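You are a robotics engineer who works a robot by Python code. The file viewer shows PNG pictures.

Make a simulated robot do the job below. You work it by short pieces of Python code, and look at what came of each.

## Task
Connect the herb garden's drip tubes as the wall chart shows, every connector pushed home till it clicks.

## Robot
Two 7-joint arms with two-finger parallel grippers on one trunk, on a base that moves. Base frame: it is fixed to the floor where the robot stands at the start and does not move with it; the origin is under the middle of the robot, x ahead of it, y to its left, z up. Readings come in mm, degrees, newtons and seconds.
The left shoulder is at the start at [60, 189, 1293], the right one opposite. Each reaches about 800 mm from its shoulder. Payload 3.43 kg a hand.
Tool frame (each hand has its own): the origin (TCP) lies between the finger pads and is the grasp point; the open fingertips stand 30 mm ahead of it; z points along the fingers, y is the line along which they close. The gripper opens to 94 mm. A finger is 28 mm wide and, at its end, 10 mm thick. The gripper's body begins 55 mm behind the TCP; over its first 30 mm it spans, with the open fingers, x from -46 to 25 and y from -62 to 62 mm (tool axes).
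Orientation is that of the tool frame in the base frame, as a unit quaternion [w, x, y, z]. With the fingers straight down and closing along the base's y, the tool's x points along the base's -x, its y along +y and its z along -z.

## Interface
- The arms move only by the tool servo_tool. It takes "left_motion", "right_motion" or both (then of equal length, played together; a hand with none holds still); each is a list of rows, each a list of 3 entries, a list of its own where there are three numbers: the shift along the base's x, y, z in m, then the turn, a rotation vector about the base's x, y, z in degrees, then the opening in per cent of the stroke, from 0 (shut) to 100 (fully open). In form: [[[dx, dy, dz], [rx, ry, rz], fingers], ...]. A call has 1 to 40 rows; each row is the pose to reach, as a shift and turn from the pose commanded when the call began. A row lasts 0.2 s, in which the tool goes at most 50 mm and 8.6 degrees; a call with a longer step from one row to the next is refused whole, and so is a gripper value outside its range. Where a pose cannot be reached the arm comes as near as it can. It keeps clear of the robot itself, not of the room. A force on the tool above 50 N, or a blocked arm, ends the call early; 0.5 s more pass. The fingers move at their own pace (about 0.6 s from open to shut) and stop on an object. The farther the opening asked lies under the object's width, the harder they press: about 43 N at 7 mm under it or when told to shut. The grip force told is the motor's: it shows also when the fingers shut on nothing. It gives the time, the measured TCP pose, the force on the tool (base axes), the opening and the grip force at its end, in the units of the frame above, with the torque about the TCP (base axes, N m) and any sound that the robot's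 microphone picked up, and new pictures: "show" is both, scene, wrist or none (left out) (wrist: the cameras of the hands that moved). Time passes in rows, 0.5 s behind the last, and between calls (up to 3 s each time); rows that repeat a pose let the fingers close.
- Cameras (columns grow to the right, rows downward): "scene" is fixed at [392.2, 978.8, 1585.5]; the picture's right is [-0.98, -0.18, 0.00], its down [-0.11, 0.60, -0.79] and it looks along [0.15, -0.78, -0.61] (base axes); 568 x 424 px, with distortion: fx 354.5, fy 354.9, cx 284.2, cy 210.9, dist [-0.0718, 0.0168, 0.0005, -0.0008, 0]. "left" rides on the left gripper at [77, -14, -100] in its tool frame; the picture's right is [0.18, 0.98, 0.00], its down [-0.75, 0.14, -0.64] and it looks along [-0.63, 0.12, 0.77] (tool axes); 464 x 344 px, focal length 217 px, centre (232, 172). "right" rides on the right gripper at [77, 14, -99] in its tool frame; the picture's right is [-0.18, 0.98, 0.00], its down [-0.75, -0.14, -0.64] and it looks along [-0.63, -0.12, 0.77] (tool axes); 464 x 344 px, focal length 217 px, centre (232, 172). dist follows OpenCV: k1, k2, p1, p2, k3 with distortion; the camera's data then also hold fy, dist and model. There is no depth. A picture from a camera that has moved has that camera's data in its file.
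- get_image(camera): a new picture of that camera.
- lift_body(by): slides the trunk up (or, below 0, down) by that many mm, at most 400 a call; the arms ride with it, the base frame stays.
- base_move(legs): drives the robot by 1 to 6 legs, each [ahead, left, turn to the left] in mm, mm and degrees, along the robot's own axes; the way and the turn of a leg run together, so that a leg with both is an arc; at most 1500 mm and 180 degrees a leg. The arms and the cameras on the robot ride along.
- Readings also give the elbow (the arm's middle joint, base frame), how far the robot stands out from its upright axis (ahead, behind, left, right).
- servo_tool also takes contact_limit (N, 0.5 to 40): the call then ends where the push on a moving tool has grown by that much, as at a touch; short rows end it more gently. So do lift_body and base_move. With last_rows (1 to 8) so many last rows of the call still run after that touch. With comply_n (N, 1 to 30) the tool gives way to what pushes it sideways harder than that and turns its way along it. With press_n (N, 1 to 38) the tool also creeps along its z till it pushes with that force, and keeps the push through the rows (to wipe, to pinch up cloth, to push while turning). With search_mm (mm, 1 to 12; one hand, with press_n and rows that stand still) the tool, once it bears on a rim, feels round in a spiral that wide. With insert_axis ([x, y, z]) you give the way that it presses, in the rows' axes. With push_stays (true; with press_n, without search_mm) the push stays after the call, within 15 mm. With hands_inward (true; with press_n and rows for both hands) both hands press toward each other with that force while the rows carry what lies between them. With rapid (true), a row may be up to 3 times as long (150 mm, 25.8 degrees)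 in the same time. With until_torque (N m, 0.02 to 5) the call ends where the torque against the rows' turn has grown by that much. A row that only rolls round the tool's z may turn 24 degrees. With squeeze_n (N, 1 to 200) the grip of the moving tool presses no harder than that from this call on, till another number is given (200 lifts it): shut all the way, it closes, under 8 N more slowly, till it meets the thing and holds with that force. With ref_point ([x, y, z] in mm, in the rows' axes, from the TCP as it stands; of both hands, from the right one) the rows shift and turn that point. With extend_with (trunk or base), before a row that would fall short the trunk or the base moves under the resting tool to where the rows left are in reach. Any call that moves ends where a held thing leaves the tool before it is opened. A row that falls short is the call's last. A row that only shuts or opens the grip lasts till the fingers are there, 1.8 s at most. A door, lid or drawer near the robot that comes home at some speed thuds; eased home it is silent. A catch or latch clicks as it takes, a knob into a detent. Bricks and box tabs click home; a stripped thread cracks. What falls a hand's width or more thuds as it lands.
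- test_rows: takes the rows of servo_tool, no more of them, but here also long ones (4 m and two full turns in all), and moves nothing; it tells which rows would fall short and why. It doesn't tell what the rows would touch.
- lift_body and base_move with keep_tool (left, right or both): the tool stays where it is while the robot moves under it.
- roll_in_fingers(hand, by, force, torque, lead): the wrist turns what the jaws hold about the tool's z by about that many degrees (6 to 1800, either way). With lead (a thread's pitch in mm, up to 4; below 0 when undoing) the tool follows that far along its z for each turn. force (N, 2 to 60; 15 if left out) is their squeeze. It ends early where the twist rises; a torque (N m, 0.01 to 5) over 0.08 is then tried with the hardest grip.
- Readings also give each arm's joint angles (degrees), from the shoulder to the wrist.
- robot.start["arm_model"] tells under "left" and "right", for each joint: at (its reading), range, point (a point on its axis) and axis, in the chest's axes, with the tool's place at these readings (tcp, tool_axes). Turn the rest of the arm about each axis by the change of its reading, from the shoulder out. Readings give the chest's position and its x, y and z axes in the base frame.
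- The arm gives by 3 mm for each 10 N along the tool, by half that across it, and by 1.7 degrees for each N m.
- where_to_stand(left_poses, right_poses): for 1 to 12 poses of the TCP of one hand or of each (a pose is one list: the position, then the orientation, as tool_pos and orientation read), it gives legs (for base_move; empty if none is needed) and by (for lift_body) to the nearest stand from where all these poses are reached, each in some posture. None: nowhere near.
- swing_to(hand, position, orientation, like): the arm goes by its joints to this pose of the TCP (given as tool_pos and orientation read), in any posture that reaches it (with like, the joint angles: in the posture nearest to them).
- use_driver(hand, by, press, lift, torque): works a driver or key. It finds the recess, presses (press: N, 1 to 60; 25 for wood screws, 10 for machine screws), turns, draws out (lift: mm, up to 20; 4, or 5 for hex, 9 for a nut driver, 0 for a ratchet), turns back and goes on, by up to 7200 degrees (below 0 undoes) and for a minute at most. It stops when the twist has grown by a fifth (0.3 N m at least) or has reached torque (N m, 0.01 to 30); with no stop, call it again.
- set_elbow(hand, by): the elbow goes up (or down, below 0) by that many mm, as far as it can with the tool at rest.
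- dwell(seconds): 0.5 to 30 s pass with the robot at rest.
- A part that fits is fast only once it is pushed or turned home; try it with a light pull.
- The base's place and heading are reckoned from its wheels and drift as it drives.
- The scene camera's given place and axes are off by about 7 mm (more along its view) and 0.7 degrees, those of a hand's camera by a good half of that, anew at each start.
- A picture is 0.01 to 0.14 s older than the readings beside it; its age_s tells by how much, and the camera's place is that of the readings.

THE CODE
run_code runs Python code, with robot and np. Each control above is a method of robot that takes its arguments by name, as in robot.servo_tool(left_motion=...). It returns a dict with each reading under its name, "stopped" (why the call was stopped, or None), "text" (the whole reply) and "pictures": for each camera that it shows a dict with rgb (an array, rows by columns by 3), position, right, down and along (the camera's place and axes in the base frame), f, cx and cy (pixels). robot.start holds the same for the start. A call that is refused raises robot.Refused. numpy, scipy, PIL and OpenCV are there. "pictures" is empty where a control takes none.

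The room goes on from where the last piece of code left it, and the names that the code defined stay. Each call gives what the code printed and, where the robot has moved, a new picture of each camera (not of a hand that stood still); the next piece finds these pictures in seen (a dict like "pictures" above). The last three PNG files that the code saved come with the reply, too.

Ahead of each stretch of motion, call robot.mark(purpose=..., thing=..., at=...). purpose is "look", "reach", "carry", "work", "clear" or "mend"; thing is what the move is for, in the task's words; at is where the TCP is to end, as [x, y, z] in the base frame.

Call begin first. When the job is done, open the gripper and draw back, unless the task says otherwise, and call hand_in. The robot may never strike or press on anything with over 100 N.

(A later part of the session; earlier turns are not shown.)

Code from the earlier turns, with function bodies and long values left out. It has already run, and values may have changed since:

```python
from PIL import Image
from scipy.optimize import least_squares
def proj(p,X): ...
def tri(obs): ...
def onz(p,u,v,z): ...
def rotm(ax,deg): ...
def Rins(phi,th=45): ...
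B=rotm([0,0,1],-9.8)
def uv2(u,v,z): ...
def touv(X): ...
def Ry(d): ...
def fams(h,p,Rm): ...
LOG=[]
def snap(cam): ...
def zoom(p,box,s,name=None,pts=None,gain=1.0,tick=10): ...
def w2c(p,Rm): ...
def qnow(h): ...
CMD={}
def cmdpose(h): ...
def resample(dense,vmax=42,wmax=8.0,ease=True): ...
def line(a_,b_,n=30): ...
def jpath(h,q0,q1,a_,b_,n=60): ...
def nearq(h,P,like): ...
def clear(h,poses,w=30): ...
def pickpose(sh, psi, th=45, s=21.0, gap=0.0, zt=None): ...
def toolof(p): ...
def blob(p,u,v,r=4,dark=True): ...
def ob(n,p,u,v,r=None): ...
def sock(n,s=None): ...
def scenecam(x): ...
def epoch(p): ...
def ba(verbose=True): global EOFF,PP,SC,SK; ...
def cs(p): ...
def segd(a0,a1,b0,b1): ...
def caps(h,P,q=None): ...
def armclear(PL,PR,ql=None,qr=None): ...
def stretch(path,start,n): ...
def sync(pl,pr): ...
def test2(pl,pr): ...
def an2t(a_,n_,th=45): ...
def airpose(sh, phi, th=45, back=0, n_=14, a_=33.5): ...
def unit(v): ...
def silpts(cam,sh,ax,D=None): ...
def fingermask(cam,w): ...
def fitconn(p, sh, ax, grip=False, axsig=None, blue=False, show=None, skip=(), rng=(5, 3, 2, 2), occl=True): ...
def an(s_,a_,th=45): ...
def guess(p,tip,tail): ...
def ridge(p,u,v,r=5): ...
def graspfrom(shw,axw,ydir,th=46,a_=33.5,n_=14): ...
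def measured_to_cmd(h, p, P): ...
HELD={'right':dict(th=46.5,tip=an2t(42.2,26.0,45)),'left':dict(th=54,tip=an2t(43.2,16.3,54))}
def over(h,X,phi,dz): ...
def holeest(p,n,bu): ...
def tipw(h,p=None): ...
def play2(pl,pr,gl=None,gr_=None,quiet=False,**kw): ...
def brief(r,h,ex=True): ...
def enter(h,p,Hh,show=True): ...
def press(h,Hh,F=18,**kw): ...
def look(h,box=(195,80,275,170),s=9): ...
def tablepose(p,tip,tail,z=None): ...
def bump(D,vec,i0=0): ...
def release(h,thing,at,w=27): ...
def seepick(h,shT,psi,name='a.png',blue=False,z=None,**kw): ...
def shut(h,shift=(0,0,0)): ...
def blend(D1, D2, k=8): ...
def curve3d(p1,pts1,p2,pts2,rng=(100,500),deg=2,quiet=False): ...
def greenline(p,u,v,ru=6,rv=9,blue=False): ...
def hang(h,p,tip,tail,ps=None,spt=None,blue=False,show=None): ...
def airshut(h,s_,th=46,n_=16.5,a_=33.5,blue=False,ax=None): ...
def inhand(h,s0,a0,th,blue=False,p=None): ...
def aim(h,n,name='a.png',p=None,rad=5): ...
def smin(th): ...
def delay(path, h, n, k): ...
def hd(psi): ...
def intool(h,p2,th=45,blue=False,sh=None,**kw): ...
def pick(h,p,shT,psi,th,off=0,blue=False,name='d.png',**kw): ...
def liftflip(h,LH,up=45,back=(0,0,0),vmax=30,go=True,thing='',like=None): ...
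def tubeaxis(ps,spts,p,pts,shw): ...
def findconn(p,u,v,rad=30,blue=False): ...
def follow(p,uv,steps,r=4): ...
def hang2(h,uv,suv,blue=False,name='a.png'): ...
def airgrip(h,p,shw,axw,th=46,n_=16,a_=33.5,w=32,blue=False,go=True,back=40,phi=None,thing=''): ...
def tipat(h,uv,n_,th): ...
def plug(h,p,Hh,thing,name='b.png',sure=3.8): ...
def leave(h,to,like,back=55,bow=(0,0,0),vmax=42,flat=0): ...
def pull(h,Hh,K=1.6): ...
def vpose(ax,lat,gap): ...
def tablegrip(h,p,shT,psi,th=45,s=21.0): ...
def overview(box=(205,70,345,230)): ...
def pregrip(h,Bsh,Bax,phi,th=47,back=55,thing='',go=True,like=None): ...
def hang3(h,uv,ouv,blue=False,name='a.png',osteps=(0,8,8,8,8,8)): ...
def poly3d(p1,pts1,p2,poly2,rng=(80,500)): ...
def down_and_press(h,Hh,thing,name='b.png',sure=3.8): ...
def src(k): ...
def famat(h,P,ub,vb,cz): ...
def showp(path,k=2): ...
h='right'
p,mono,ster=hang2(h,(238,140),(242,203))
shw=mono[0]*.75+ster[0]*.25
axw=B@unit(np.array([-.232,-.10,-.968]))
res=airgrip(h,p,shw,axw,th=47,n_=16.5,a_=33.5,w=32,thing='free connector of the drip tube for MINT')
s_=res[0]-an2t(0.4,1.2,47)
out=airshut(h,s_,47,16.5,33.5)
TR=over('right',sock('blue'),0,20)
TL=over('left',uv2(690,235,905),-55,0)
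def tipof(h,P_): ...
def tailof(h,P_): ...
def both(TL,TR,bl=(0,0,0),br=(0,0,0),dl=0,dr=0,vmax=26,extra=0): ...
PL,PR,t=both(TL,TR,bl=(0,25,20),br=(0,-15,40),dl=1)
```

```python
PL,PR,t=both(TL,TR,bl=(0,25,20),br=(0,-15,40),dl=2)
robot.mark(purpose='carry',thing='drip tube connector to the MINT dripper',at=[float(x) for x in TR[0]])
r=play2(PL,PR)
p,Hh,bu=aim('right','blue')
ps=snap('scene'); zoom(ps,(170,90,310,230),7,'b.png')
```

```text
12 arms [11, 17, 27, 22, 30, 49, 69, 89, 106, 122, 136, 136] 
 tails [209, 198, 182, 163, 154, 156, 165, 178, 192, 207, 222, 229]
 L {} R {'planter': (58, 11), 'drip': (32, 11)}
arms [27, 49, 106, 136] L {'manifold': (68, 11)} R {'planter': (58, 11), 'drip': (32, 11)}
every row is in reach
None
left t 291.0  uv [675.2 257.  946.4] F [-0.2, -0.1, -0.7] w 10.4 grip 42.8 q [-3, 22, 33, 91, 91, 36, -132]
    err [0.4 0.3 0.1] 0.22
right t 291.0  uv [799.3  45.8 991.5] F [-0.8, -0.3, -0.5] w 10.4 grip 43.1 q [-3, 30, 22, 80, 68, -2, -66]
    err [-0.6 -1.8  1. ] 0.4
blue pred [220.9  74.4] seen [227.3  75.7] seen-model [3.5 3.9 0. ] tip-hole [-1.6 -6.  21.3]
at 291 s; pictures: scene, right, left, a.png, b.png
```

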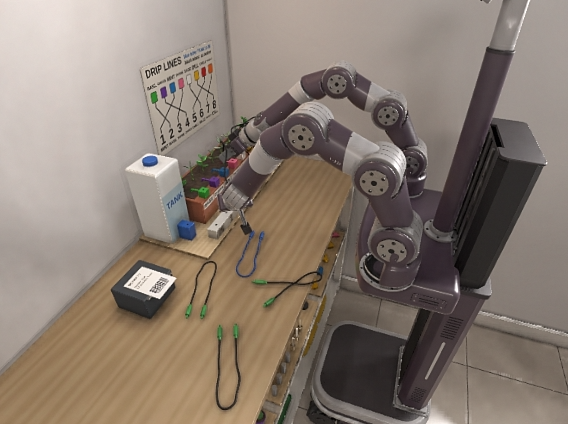

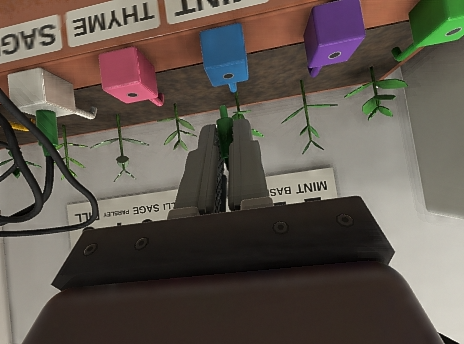

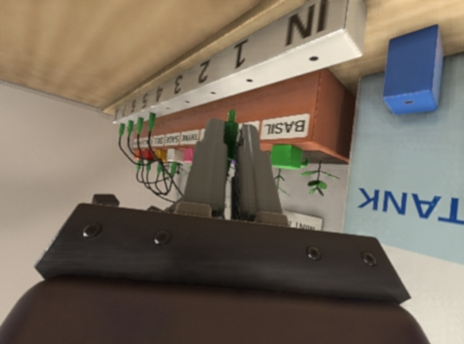

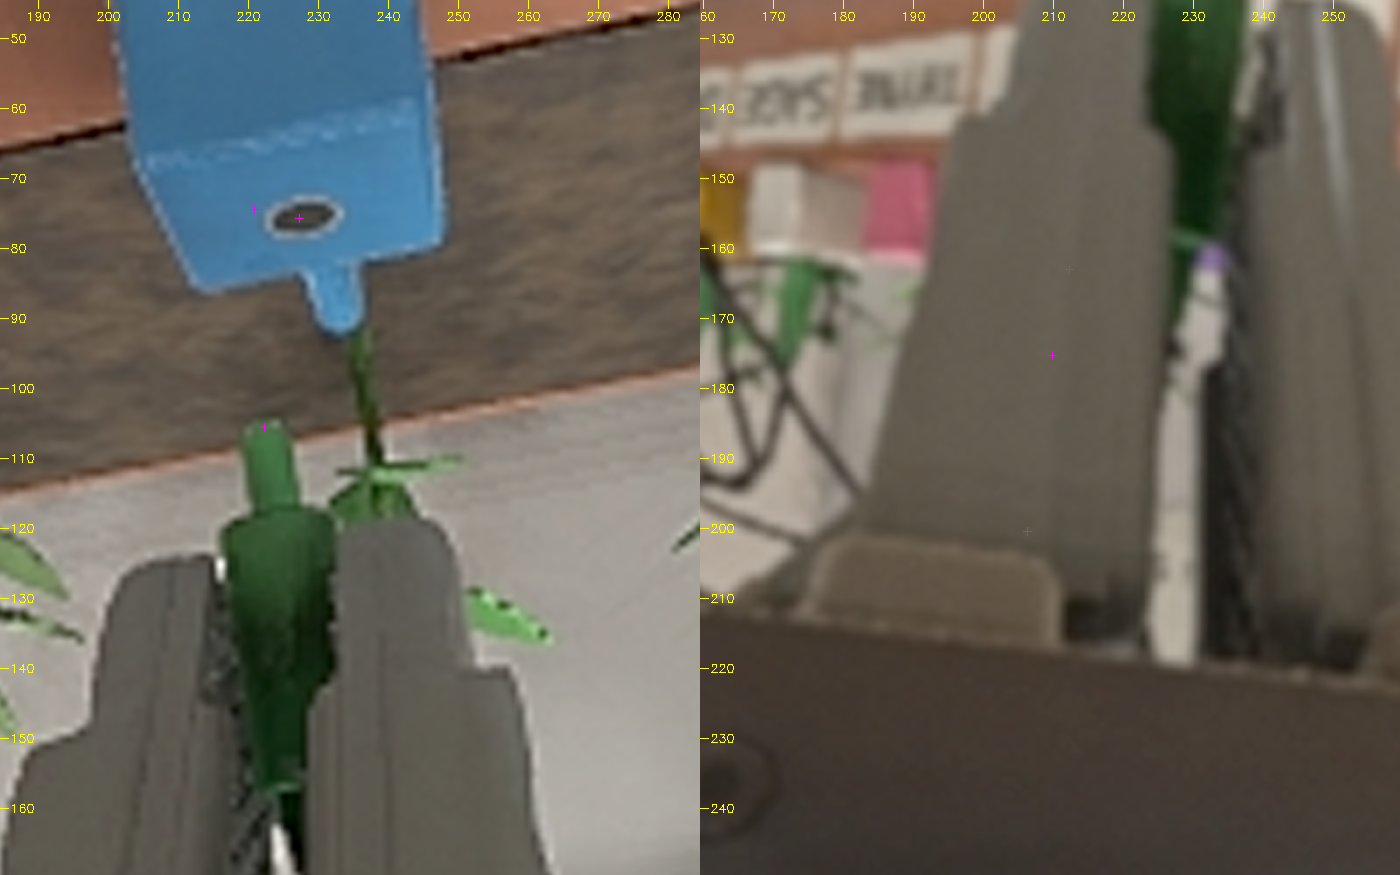

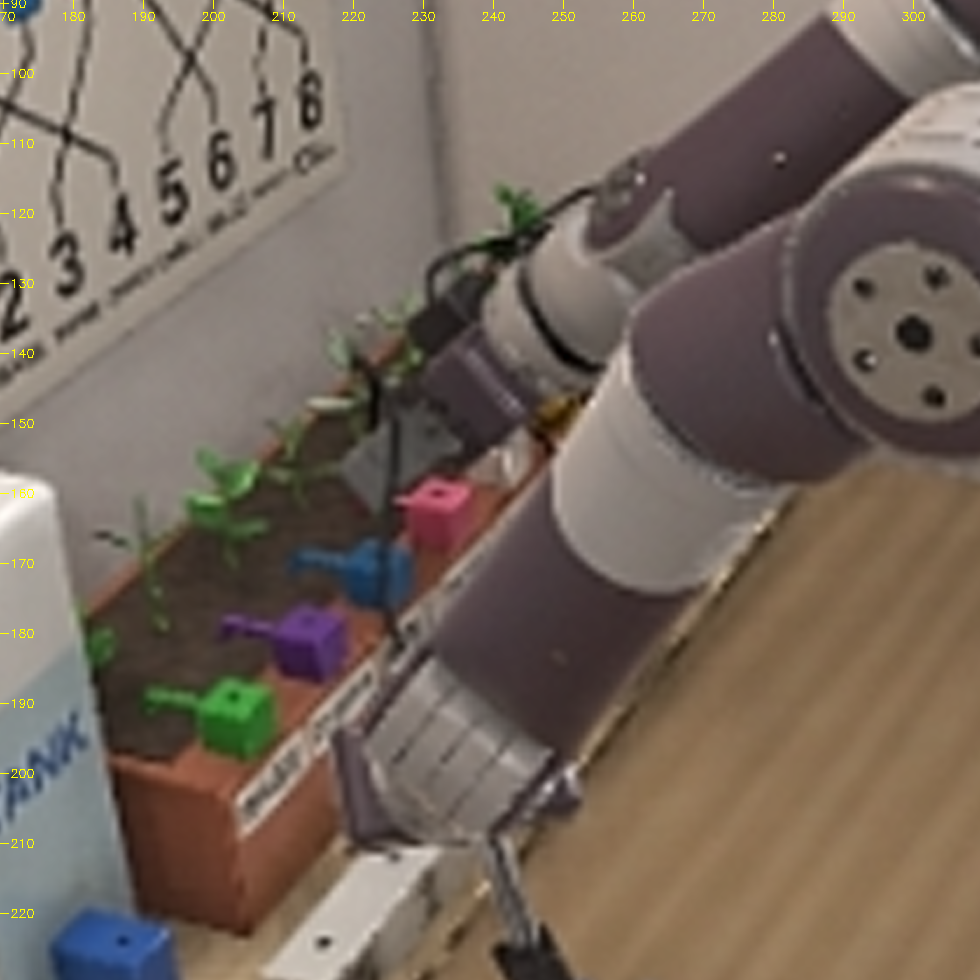

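```python
def rowfit(p,names,px=None,off=(0,0,0),rad=5,show=None,rot=True):
    c_=cs(p); U=[]
    for i,n in enumerate(names):
        uv=proj(c_,sock(n)+np.array(off)) if px is None or px[i] is None else np.array(px[i],float)
        bu=blob(p,*uv,rad); bu=blob(p,*bu,rad); U.append(bu)
    U=np.array(U); X0=np.array([sock(n) for n in names]); m=X0.mean(0)
    def mv(x,X): return (X-m)@rotm([0,0,1],x[3]).T+m+x[:3]
    def f(x): return np.r_[(np.array([proj(c_,X) for X in mv(x,X0)])-U).ravel()/.4,x[2]/1.5,x[3]/(.4 if rot else .01)]
    s=least_squares(f,np.zeros(4)); print('shift',touv(s.x[:3]),'rot %.2f'%s.x[3],'res',np.round(s.fun[:-2]*.4,1).tolist())
    if show: zoom(p,(U[:,0].min()-15,U[:,1].min()-15,U[:,0].max()+15,U[:,1].max()+15),4,show,pts=U,gain=1.3,tick=20)
    return lambda n: mv(s.x,sock(n)[None])[0]
fr=rowfit(p,['pink','blue','purple','green'],px=[(133,95),(227,76),(334,55),(454,33)],rad=6,show='a.png')
print(touv(fr('blue')),touv(Hh))
pl=snap('left'); fl=rowfit(pl,['pIN','p1','p2','p3'],px=[(314,58),(249,80),(209,94),(182,103)],rad=4,show='b.png')
c_=cs(pl); print('tank by z',touv(onz(c_,*blob(pl,409,102,4),859.4)),touv(sock('tank')))
```

```text
shift [2.6 4.3 0.5] rot 0.08 res [0.0, -0.2, -0.1, 0.1, 0.1, 0.1, -0.0, -0.1]
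[819.   52.  928.5] [817.9  51.8 928. ]
shift [ 2.   2.8 -0.8] rot -0.17 res [0.1, -0.1, -0.2, 0.1, 0.1, 0.1, 0.0, -0.0]
tank by z [838.3 303.9 859.4] [823.6 298.  859.4]
at 291 s; pictures: a.png, b.png
```

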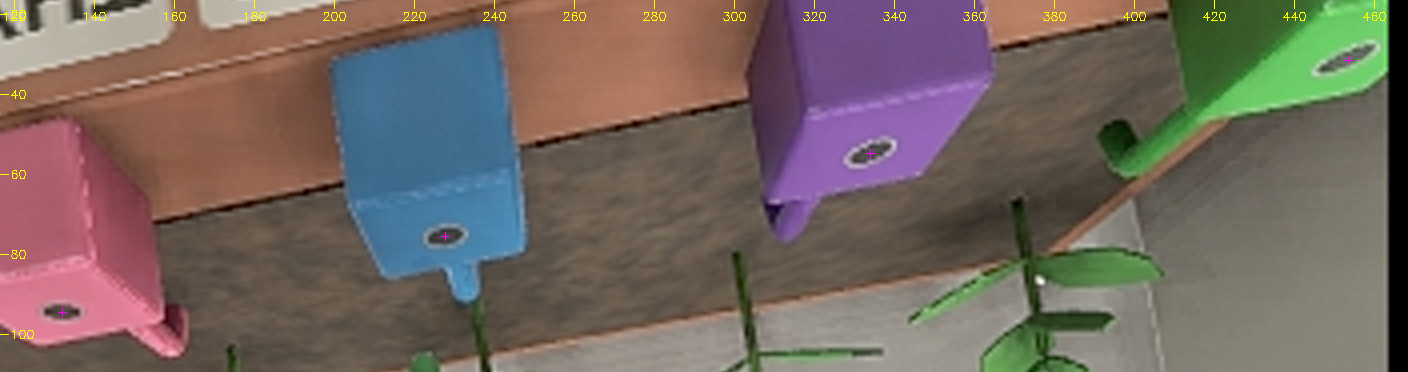

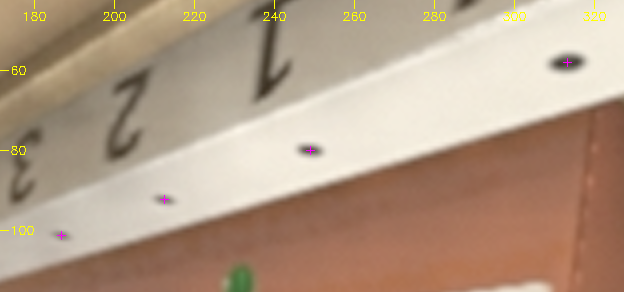

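```python
Hh=fr('blue'); h='right'
ok=plug(h,p,Hh,'MINT dripper',sure=3.5)
```

```text
offset before entry [ 0.2 -1.1  0.9]
t 293.7 STOP uv [800.8  52.7 970.3] F [-2.2, -0.3, 1.5] w 10.4 grip 42.5 q [-3, 29, 32, 72, 66, -3, -64]
depth 0.8 False
t 300.8 STOP uv [800.4  52.5 960.5] F [-0.9, 0.2, 0.8] w 10.4 grip 43.0 q [-4, 23, 48, 62, 61, -6, -57]
    the right tool went since the first touch: [-1.4, 1.4, -7.0] / heard: snap / stopped in row 3 (right hand): it sank and bears again, or is held from two sides; the commanded pose is now the measured one
depth 9.7 xy [ 0.2 -0.7]
t 301.6  uv [800.6  52.5 960.6] F [-2.2, 1.3, -3.2] w 10.4 grip 43.0 q [-5, 23, 47, 63, 61, -6, -58]
after pull depth 9.7
seated
at 302 s; pictures: scene, right, b.png
```

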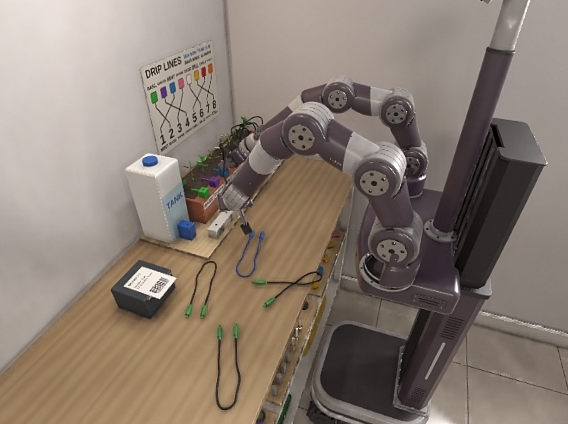

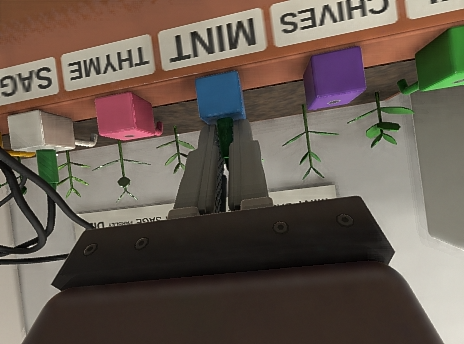

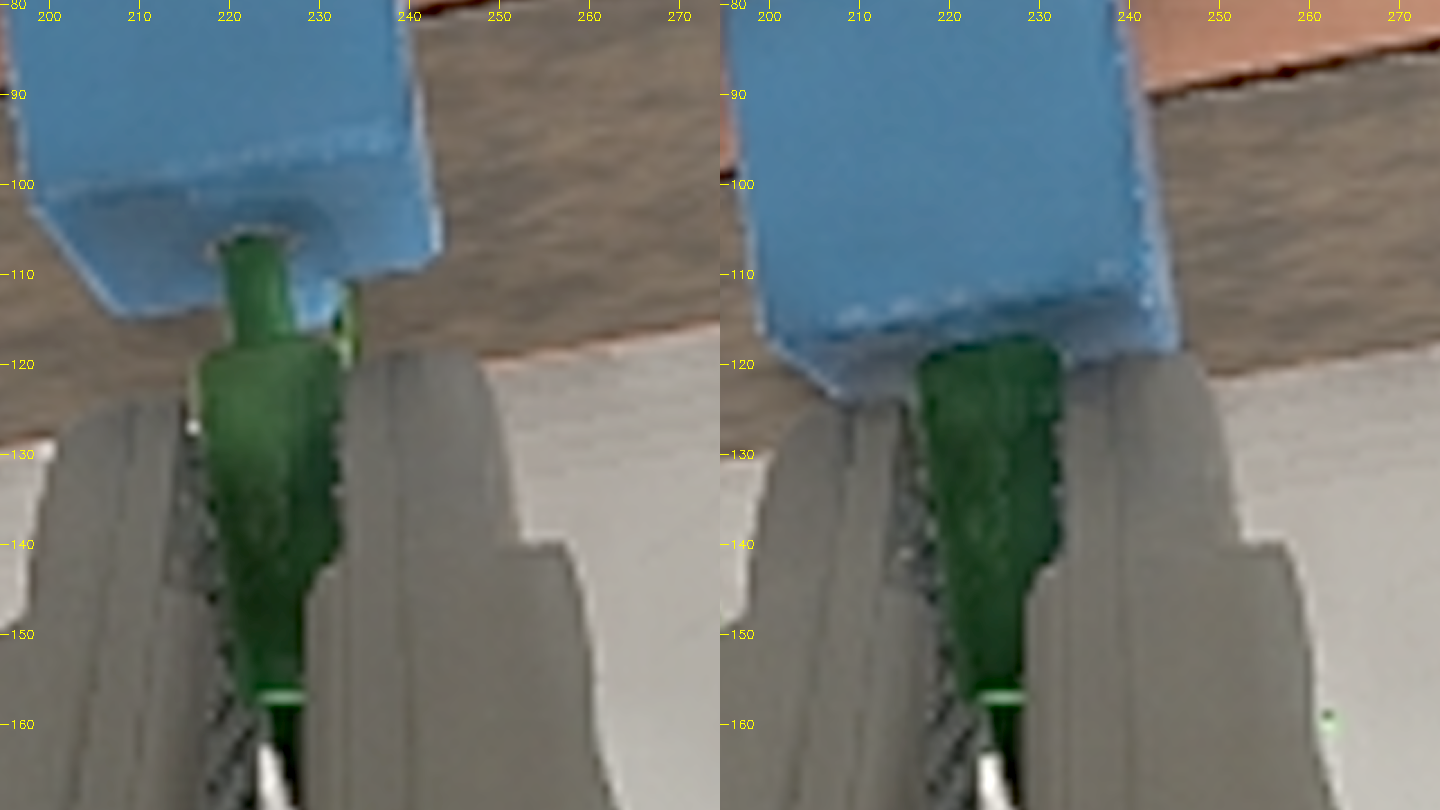

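```python
h='right'; CMD[h]=None; c0=cmdpose(h); z=c0[1][:,2]
RB=(c0[0]-z*45+[0,0,4],c0[1]); PK_=(uv2(625,-30,1075),Rins(15-9.8,47))
pr_=resample(blend(line(c0,RB,10),bump(line(RB,PK_,30),[0,0,12]),4),vmax=30)
HELD['left']['tip']=tipat('left',(231.8,109.3),25.3,47); print(an(HELD['left']['tip'],an2t(1,0,47),47))
TL=over('left',fl('p1'),-55,20); pl_=resample(bump(line(cmdpose('left'),TL,30),[0,0,6]),vmax=18)
n=max(len(pr_),len(pl_)+2); pl_=delay(pl_,'left',n,2); pr_=delay(pr_,'right',n,0)
print(fams('right',*w2c(*PK_)),clear('left',[over('left',fl('p1'),-55,-10)],27)); test2(pl_,pr_)
release(h,'MINT dripper connector',PK_[0])
robot.mark(purpose='carry',thing='drip tube connector to port 1',at=[float(x) for x in TL[0]])
r=play2(pl_,pr_)
h='left'; p,Hh,bu=aim(h,'p1')
ps=snap('scene'); zoom(ps,(170,90,310,230),7,'b.png')
```

```text
a 42.4 n 25.3 y -0.6 th 47.0 side 0.0
[([18, 4, 11, 121, 85, 24, -109], 21), ([18, 4, 11, 121, -95, -24, 71], 21)] {'table': (49, 0), 'manifold': (0, 0), 'planter': (28, 0), 'drip': (34, 0), 'board': (38, 0)}
arms [130, 160, 201] L {'manifold': (29, 8), 'planter': (27, 8), 'drip': (33, 8), 'board': (68, 8)} R {'planter': (38, 0), 'drip': (12, 0)}
every row is in reach
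left t 304.7  uv [730.5 209.6 909.8] F [-1.2, 0.4, -0.2] w 10.4 grip 42.8 q [-9, 38, 28, 76, 89, 32, -124]
    err [ 0.6 -0.3 -0.6] 0.19
right t 304.7  uv [ 625.8  -28.1 1075. ] F [0.5, -0.1, 0.3] w 25.9 grip 0.1 q [18, -19, 50, 96, 68, 25, -89]
    err [1.1 1.7 0. ] 0.87
p1 pred [231.9  82.5] seen [237.3  80.7] seen-model [0.2 5.4 0. ] tip-hole [ 0.3 -1.9 18.7]
at 305 s; pictures: scene, right, left, a.png, b.png
```

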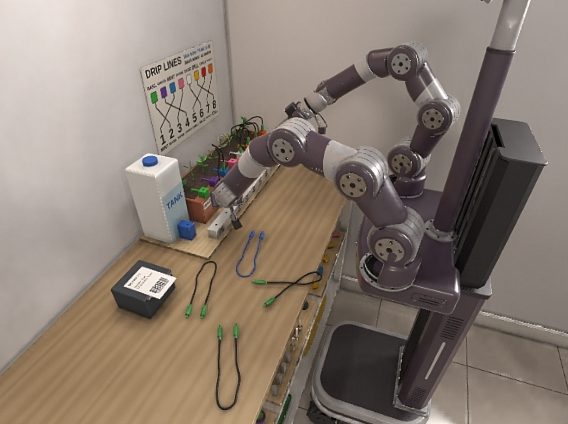

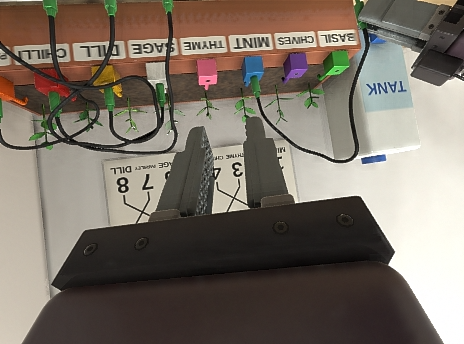

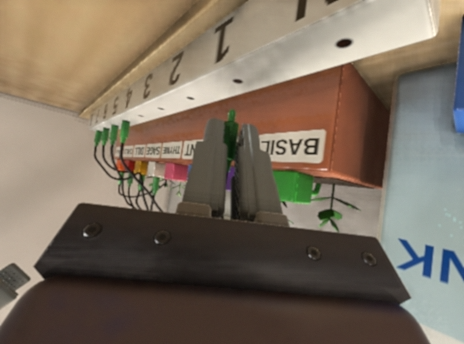

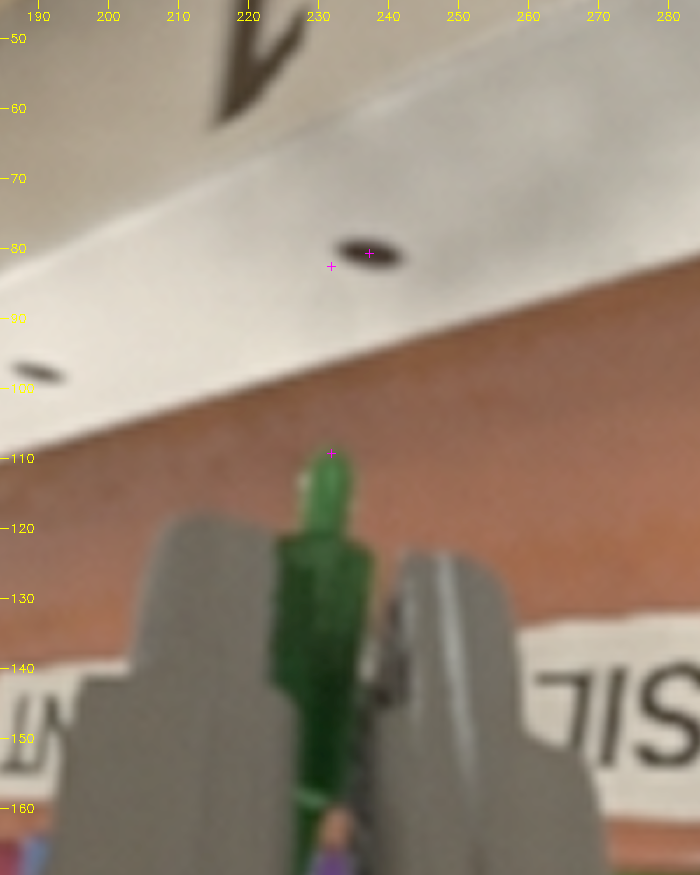

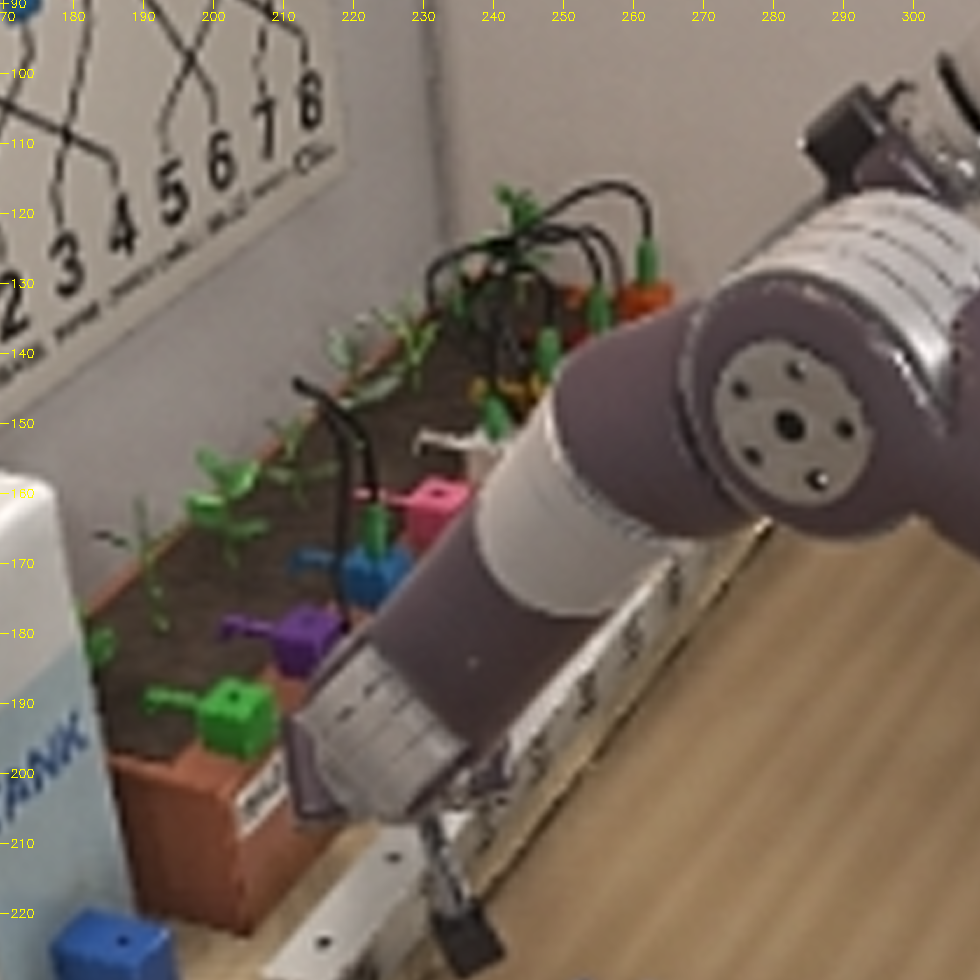

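```python
fl=rowfit(p,['pIN','p1','p2','p3'],px=[(344,43),(237,81),(190,98),(162,108)],rad=5)
Hh=fl('p1'); print(touv(Hh),'tip-hole',touv(tipw(h,p)-Hh))
ok=plug(h,p,Hh,'port 1',sure=3.5)
```

```text
shift [ 1.8  3.1 -1.1] rot -0.15 res [0.1, 0.0, -0.3, 0.2, -0.0, -0.1, 0.2, -0.1]
[744.  188.4 848. ] tip-hole [ 0.1 -1.5 19.8]
offset before entry [-1.1  0.9  1.9]
t 307.0 STOP uv [728.6 211.1 889.2] F [-0.3, 0.7, -0.2] w 10.5 grip 43.2 q [-9, 39, 30, 74, 92, 32, -128]
depth 0.8 False
t 310.2 STOP uv [728.1 212.7 879.5] F [-1.2, 0.6, 2.1] w 10.4 grip 43.5 q [-7, 41, 34, 71, 96, 36, -134]
    the left tool went since the first touch: [0.3, 1.2, -8.3] / heard: snap / stopped in row 3 (left hand): it sank and bears again, or is held from two sides; the commanded pose is now the measured one
depth 9.0 xy [-0.8  0.4]
t 310.9  uv [728.4 212.5 879.8] F [-2.2, 0.8, -5.2] w 10.4 grip 43.0 q [-8, 40, 33, 72, 96, 36, -133]
after pull depth 8.9
seated
at 311 s; pictures: scene, left, b.png
```

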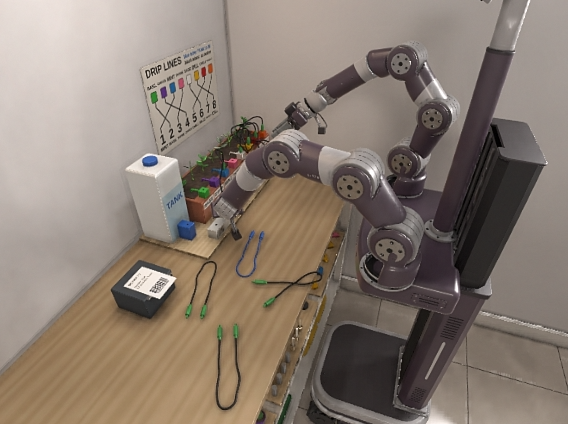

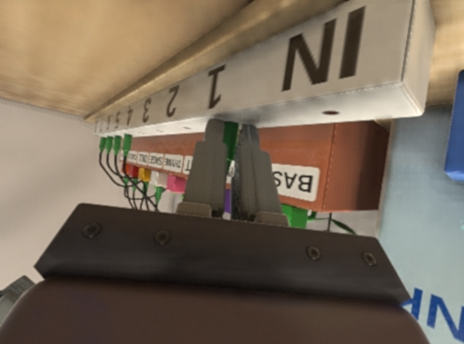

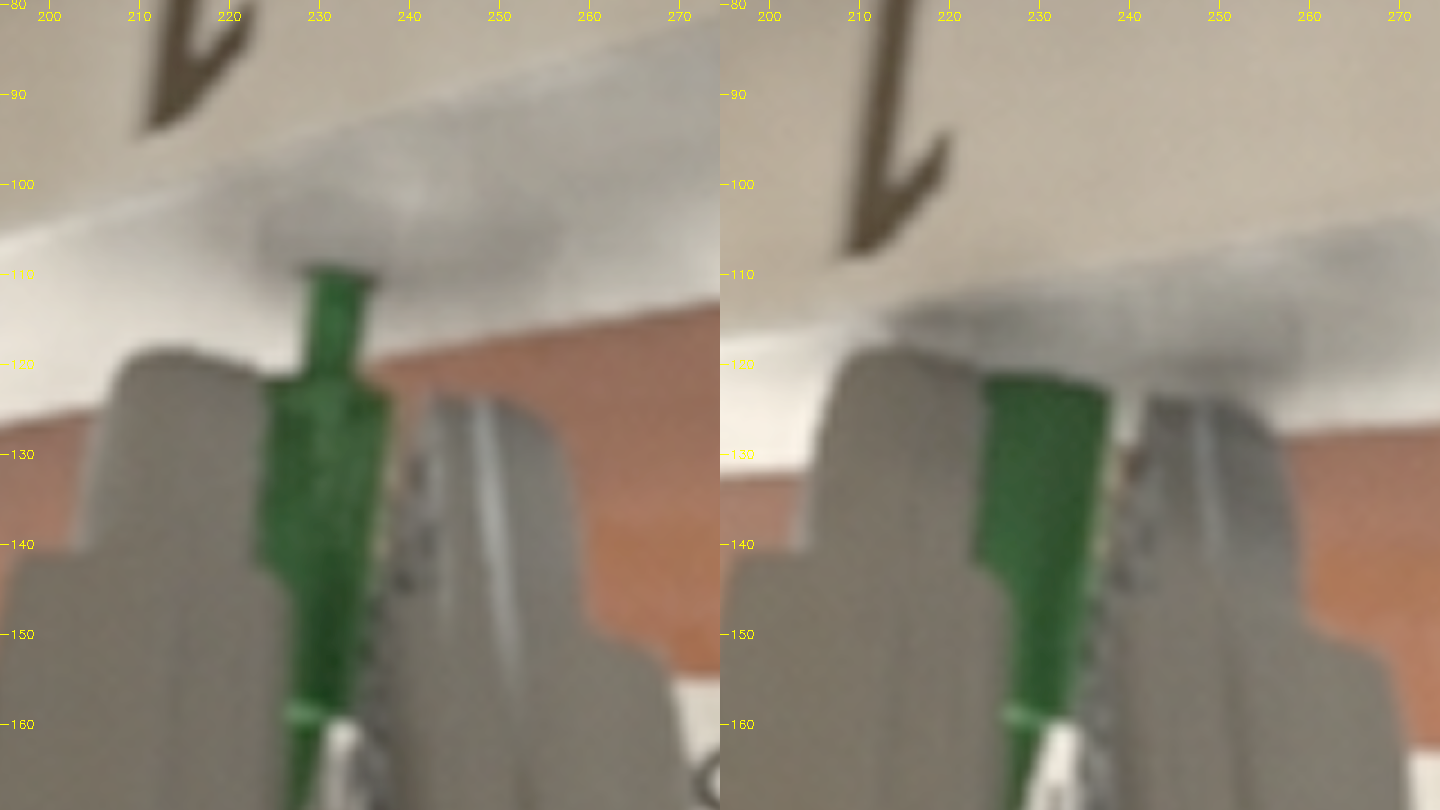

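```python
ps=snap('scene'); zoom(ps,(245,262,330,315),12,'a.png',gain=1.2)
cS=cs(ps)
Tb=tablepose(ps,(263,306),(274.5,297.5)); Ta=tablepose(ps,(251.5,281.2),(266.5,281.8))
for o in (Tb,Ta): print(touv(o[0]),o[1]+9.8,o[2])
for th_ in (45,48,52):
  for off in (-4,0,4):
    print(th_,off,fams('left',*w2c(*pickpose(Tb[0],Tb[1]+off,th=th_,s=smin(th_)))))
print(fams('right',*w2c(*pickpose(Tb[0],Tb[1],th=46,s=smin(46)))),fams('right',*w2c(*pickpose(Ta[0],Ta[1],th=46,s=smin(46)))))
print([(j['range']) for j in robot.start['arm_model']['left']['joints']] if 'joints' in robot.start['arm_model']['left'] else robot.start['arm_model']['left'].keys())
```

```text
[478.9 468.5 806.1] 63.77351723492839 41.90786731543823
[539.  403.7 806.1] 17.166569650379234 43.47420056727584
45 -4 [([-24, -3, 80, 98, -91, 45, -7], 10), ([-24, 37, 28, 131, 69, -49, -159], 13)]
45 0 [([-24, 6, 69, 102, -90, 45, -3], 9), ([-24, 44, 15, 137, 73, -48, -158], 10)]
45 4 [([-24, 16, 57, 108, -89, 45, 2], 10), ([-24, 43, 16, 134, 79, -46, -162], 10)]
48 -4 [([-22, -3, 77, 101, -93, 42, -7], 13), ([-22, 38, 22, 136, 66, -47, -158], 11)]
48 0 [([-22, 1, 72, 101, -89, 42, -7], 13), ([-22, 37, 23, 132, 72, -45, -161], 10)]
48 4 [([-22, 17, 53, 111, -91, 42, 2], 12), ([-22, 46, 9, 138, 76, -44, -161], 8)]
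52 -4 [([-19, 4, 66, 109, -99, 38, -3], 17), ([-19, 34, 26, 134, 64, -42, -161], 11)]
52 0 [([-19, 2, 68, 105, -91, 38, -8], 17), ([-19, -8, 81, 96, 97, -38, 162], 9)]
52 4 [([-20, 12, 57, 110, -90, 38, -3], 17), ([-20, -4, 77, 96, 101, -39, 162], 9)]
[([-54, 9, 86, 53, 151, 13, 21], 9), ([-54, 9, 86, 53, -29, -13, -159], 9)] [([-62, 23, 63, 69, -105, 30, -38], 24), ([-62, 23, 63, 69, 75, -30, 142], 29)]
dict_keys(['at', 'range', 'point', 'axis', 'slides', 'tcp', 'tool_axes'])
at 311 s; pictures: a.png
```

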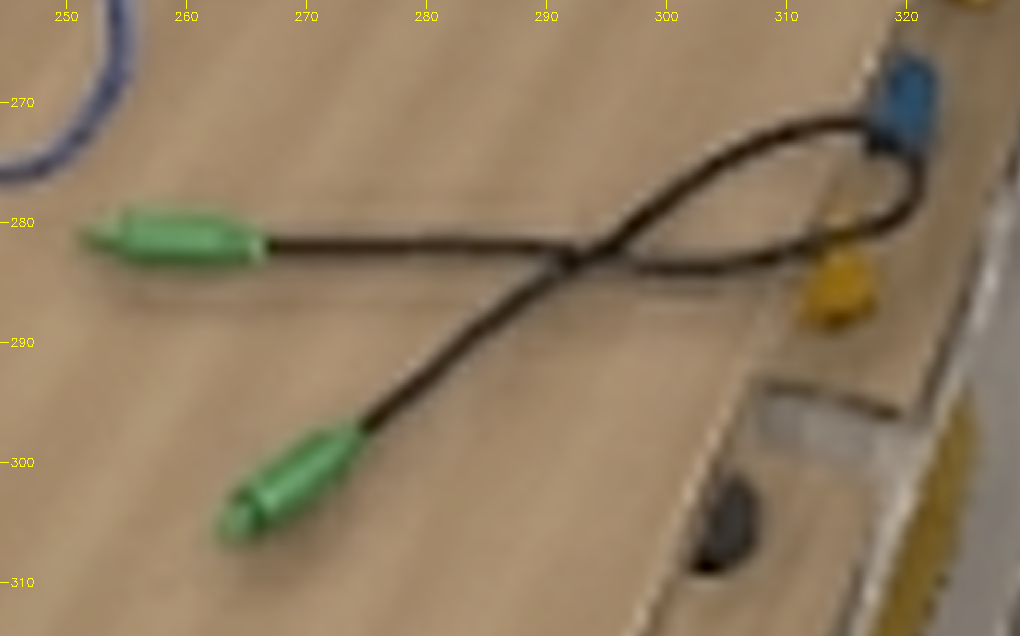

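```python
print(type(LOG),len(LOG),[k for k in LOG[-1].keys()])
idx=[(i,p_['cam'] if 'cam' in p_ else None) for i,p_ in enumerate(LOG[-140:],len(LOG)-140)]
def findlog(cam,uvz,tol=3):
    return [i for i,p_ in enumerate(LOG) if p_.get('cam')==cam and np.linalg.norm(touv(toolof(p_)[0])-uvz)<tol]
i1=findlog('left',np.array([531.3,282.4,988.8])); i2=findlog('right',np.array([629.,162.6,964.8])); i3=findlog('right',np.array([657.5,214.,946.2])); print(i1,i2,i3)
p1_=LOG[i1[-1]]; p2_=LOG[i2[-1]]
Image.fromarray(np.hstack([zoom(p1_,(364,130,464,230),7,gain=1.2),zoom(p2_,(340,0,440,100),7,gain=1.2)])).save('a.png')
for nm,a1,a2 in [('a tip',(380.5,210.5),(251.5,281.2)),('a tail',(411.5,186),(266.5,281.8))]:
    X,rr=tri([(cs(p1_),*a1),(cS,*a2)]); print(nm,touv(X),rr)
```

```text
<class 'list'> 191 ['position', 'right', 'down', 'along', 'f', 'cx', 'cy', 'fy', 'dist', 'model', 'age_s', 'rgb', 'cam', 'base', 'id']
[165] [174] [175, 177, 178]
a tip [550.2 406.6 806.9] [array([ 1.6, -1. ]), array([-0.6, -0.3])]
a tail [508.6 395.4 808.5] [array([ 2.3, -1.6]), array([-0.8, -0.3])]
at 311 s; pictures: a.png
```

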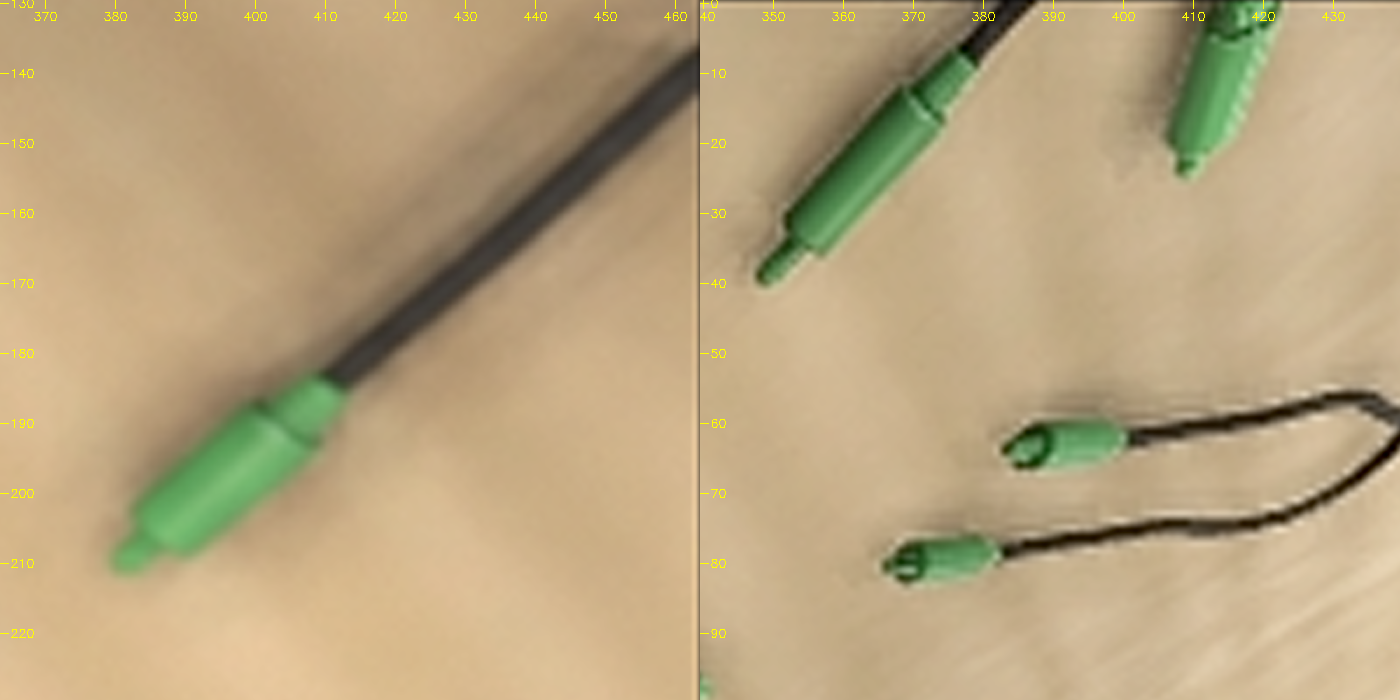

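```python
CMD['left']=None
shT=uv2(541,405.5,806); psi=15.5-9.8; th=46
pk=pickpose(shT,psi,th=th,s=smin(th)); HV=(pk[0]+[0,0,35],pk[1]); print(fams('right',*w2c(*HV)))
c0=cmdpose('left'); z=c0[1][:,2]; RB=(c0[0]-z*45+[0,0,4],c0[1]); WL=(uv2(650,400,1075),Rins(-45-9.8,47)); print(fams('left',*w2c(*WL)))
pl_=resample(blend(line(c0,RB,10),line(RB,WL,40),4),vmax=38)
q1=nearq('right',HV,np.array([-62,23,63,69,-105,30,-38])); q0=qnow('right'); print(q0,q1)
pr_=resample(jpath('right',q0,q1,cmdpose('right'),HV),vmax=40)
n=max(len(pr_)+1,len(pl_)); print(len(pl_),len(pr_)); pr_=delay(pr_,'right',n,1); pl_=pl_+[pl_[-1]]*(n-len(pl_))
print([int(armclear(x,y)) for x,y in zip(pl_,pr_)]); test2(pl_,pr_)
for x,y in zip(pl_[::2],pr_[::2]): print(touv(x[0]),touv(y[0]),np.round(touv(y[1][:,2]),2).tolist())
```

```text
[([-62, 16, 65, 67, -93, 31, -50], 24), ([-62, 20, 57, 74, 82, -31, 136], 35)]
[([17, 10, 17, 102, 65, 45, -108], 9), ([17, 10, 17, 102, -115, -45, 72], 28)]
[ 18.  -19.1  50.   96.   67.5  25.5 -88.5] [-62.2  21.4  53.8  76.8 -99.4  30.9 -41.8]
9 25
[223, 220, 210, 203, 200, 203, 213, 229, 230, 216, 203, 187, 170, 152, 135, 121, 109, 100, 96, 95, 99, 93, 83, 81, 82, 77]
arms [220, 200, 229, 203, 152, 109, 95, 83, 77] L {'table': (61, 0), 'manifold': (11, 0), 'planter': (36, 0), 'drip': (42, 0), 'board': (50, 0)} R {'table': (35, 25)}
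every row is in reach
[721.2 223.2 891.8] [ 625.  -30. 1075.] [0.71, 0.19, -0.68]
[698.8 268.9 940.5] [ 621.6    3.  1050.2] [0.61, 0.23, -0.75]
[681.1 316.6 989.4] [ 612.6   41.2 1019.1] [0.49, 0.25, -0.84]
[ 663.3  364.3 1038.3] [601.4  72.9 991. ] [0.38, 0.22, -0.9]
[ 650.  400. 1075.] [590.6  99.4 966.4] [0.29, 0.15, -0.94]
[ 650.  400. 1075.] [582.3 122.8 945.5] [0.25, 0.07, -0.97]
[ 650.  400. 1075.] [577.2 146.  928.4] [0.25, -0.02, -0.97]
[ 650.  400. 1075.] [574.8 171.9 914.6] [0.29, -0.1, -0.95]
[ 650.  400. 1075.] [573.4 202.9 903.5] [0.37, -0.14, -0.92]
[ 650.  400. 1075.] [570.1 240.1 894.3] [0.46, -0.13, -0.88]
[ 650.  400. 1075.] [561.9 283.8 886. ] [0.56, -0.08, -0.83]
[ 650.  400. 1075.] [545.6 332.6 877.9] [0.63, 0.02, -0.78]
[ 650.  400. 1075.] [518.6 384.  869. ] [0.67, 0.15, -0.73]
at 311 s; pictures: scene
```

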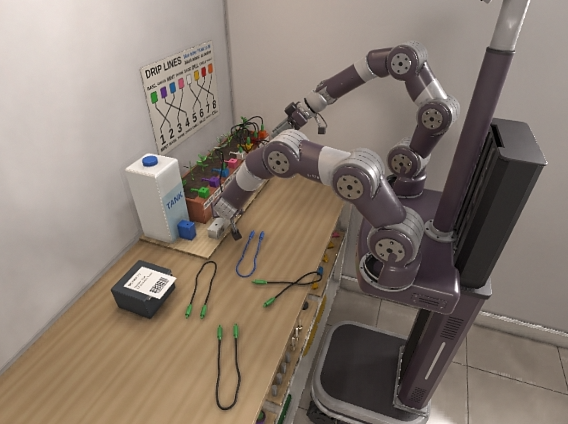

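```python
release('left','port 1 connector',WL[0])
robot.mark(purpose='reach',thing='connector of the drip tube for THYME',at=[float(x) for x in pk[0]])
r=play2(pl_,pr_)
h='right'; p,shT,psi=seepick(h,shT,psi)
ps=snap('scene'); zoom(ps,(170,90,330,320),4.5,'b.png')
```

```text
left t 318.9  uv [ 649.6  400.  1076.9] F [0.5, 0.9, -0.4] w 27.5 grip 0.1 q [16, 7, 24, 98, 64, 46, -107]
    err [-0.4  0.1  1.9] 0.33
right t 318.9  uv [510.5 398.8 868.4] F [1.0, 0.2, 0.1] w 25.9 grip 0.1 q [-62, 18, 61, 71, -93, 30, -49]
    err [0.7 1.8 1.8] 0.79
fit z 805.9 (29, 0.56, {'rear': 1.05, 'tip': -0.1, 'tail': -0.07, 'end': -0.01, 'sh': -0.01, 'body': 0.13}) -> sh [542.9 407.7 806.1] psi 17.6 len 43.7 moved [2.2 1.8 0.1]
at 319 s; pictures: scene, right, left, a.png, b.png
```

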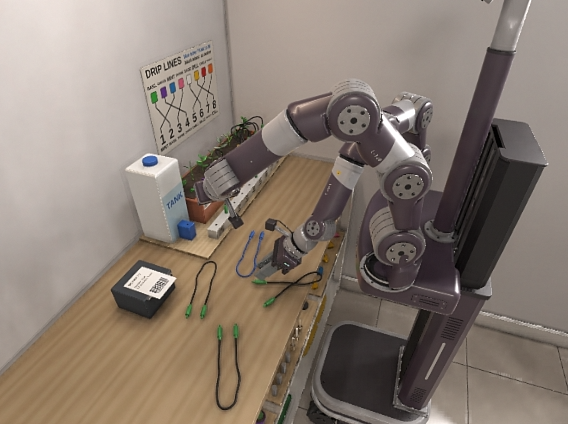

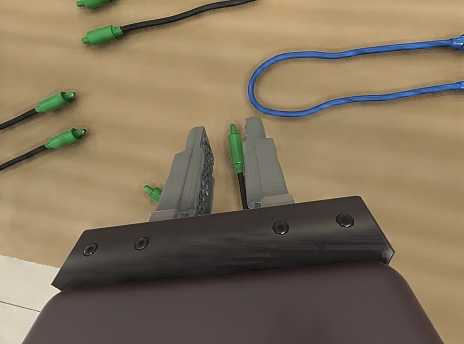

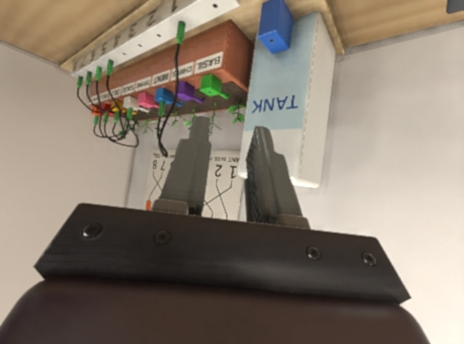

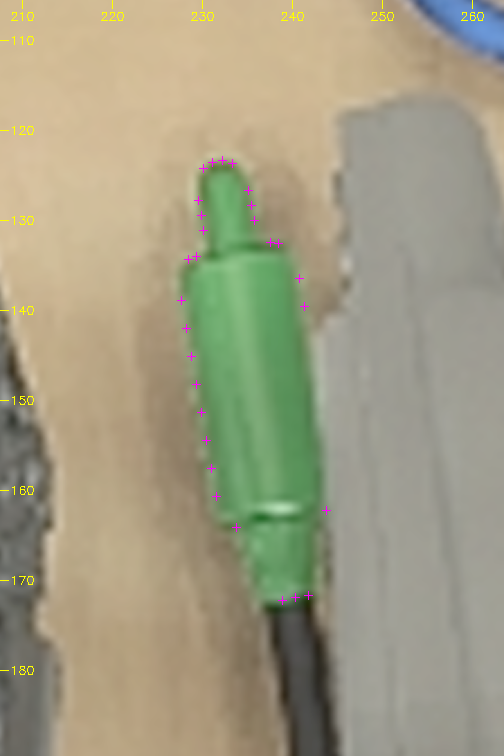

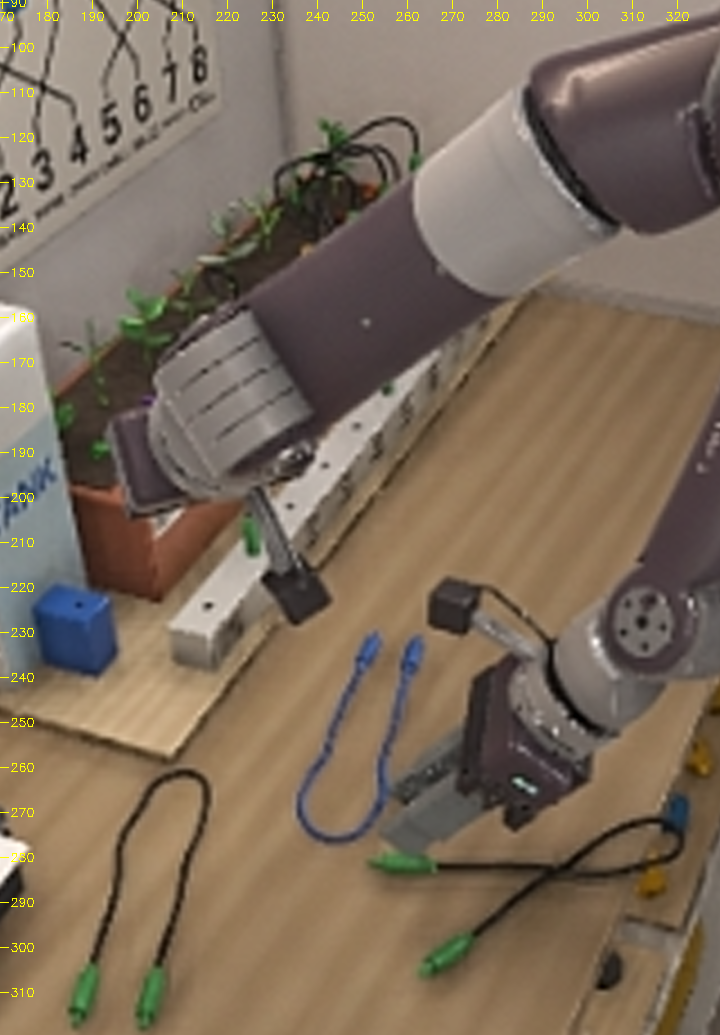

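```python
ok=pick(h,p,shT,psi,46); print(ok)
```

```text
t 321.6 STOP uv [513.5 397.4 831.2] F [0.3, 0.2, -0.1] w 25.9 grip 0.1 q [-61, 21, 68, 64, -103, 30, -41]
corner z 799.9
in tool a 32.2 n 26.7 y -0.6 th 49.4 side 0.7 | on bench plane a 31.8 n 25.5 y -0.5 th 49.4 side 0.7 s 21.1 (35, 0.32, {'rear': 0.9, 'tip': -0.07, 'tail': -0.22, 'end': 0.05, 'sh': -0.01, 'body': 0.01})
t 322.6  uv [513.2 397.9 831.4] F [-0.7, -0.1, -0.4] w 10.1 grip 43.0 q [-61, 21, 68, 64, -103, 29, -41]
True
at 323 s; pictures: scene, right, d.png
```

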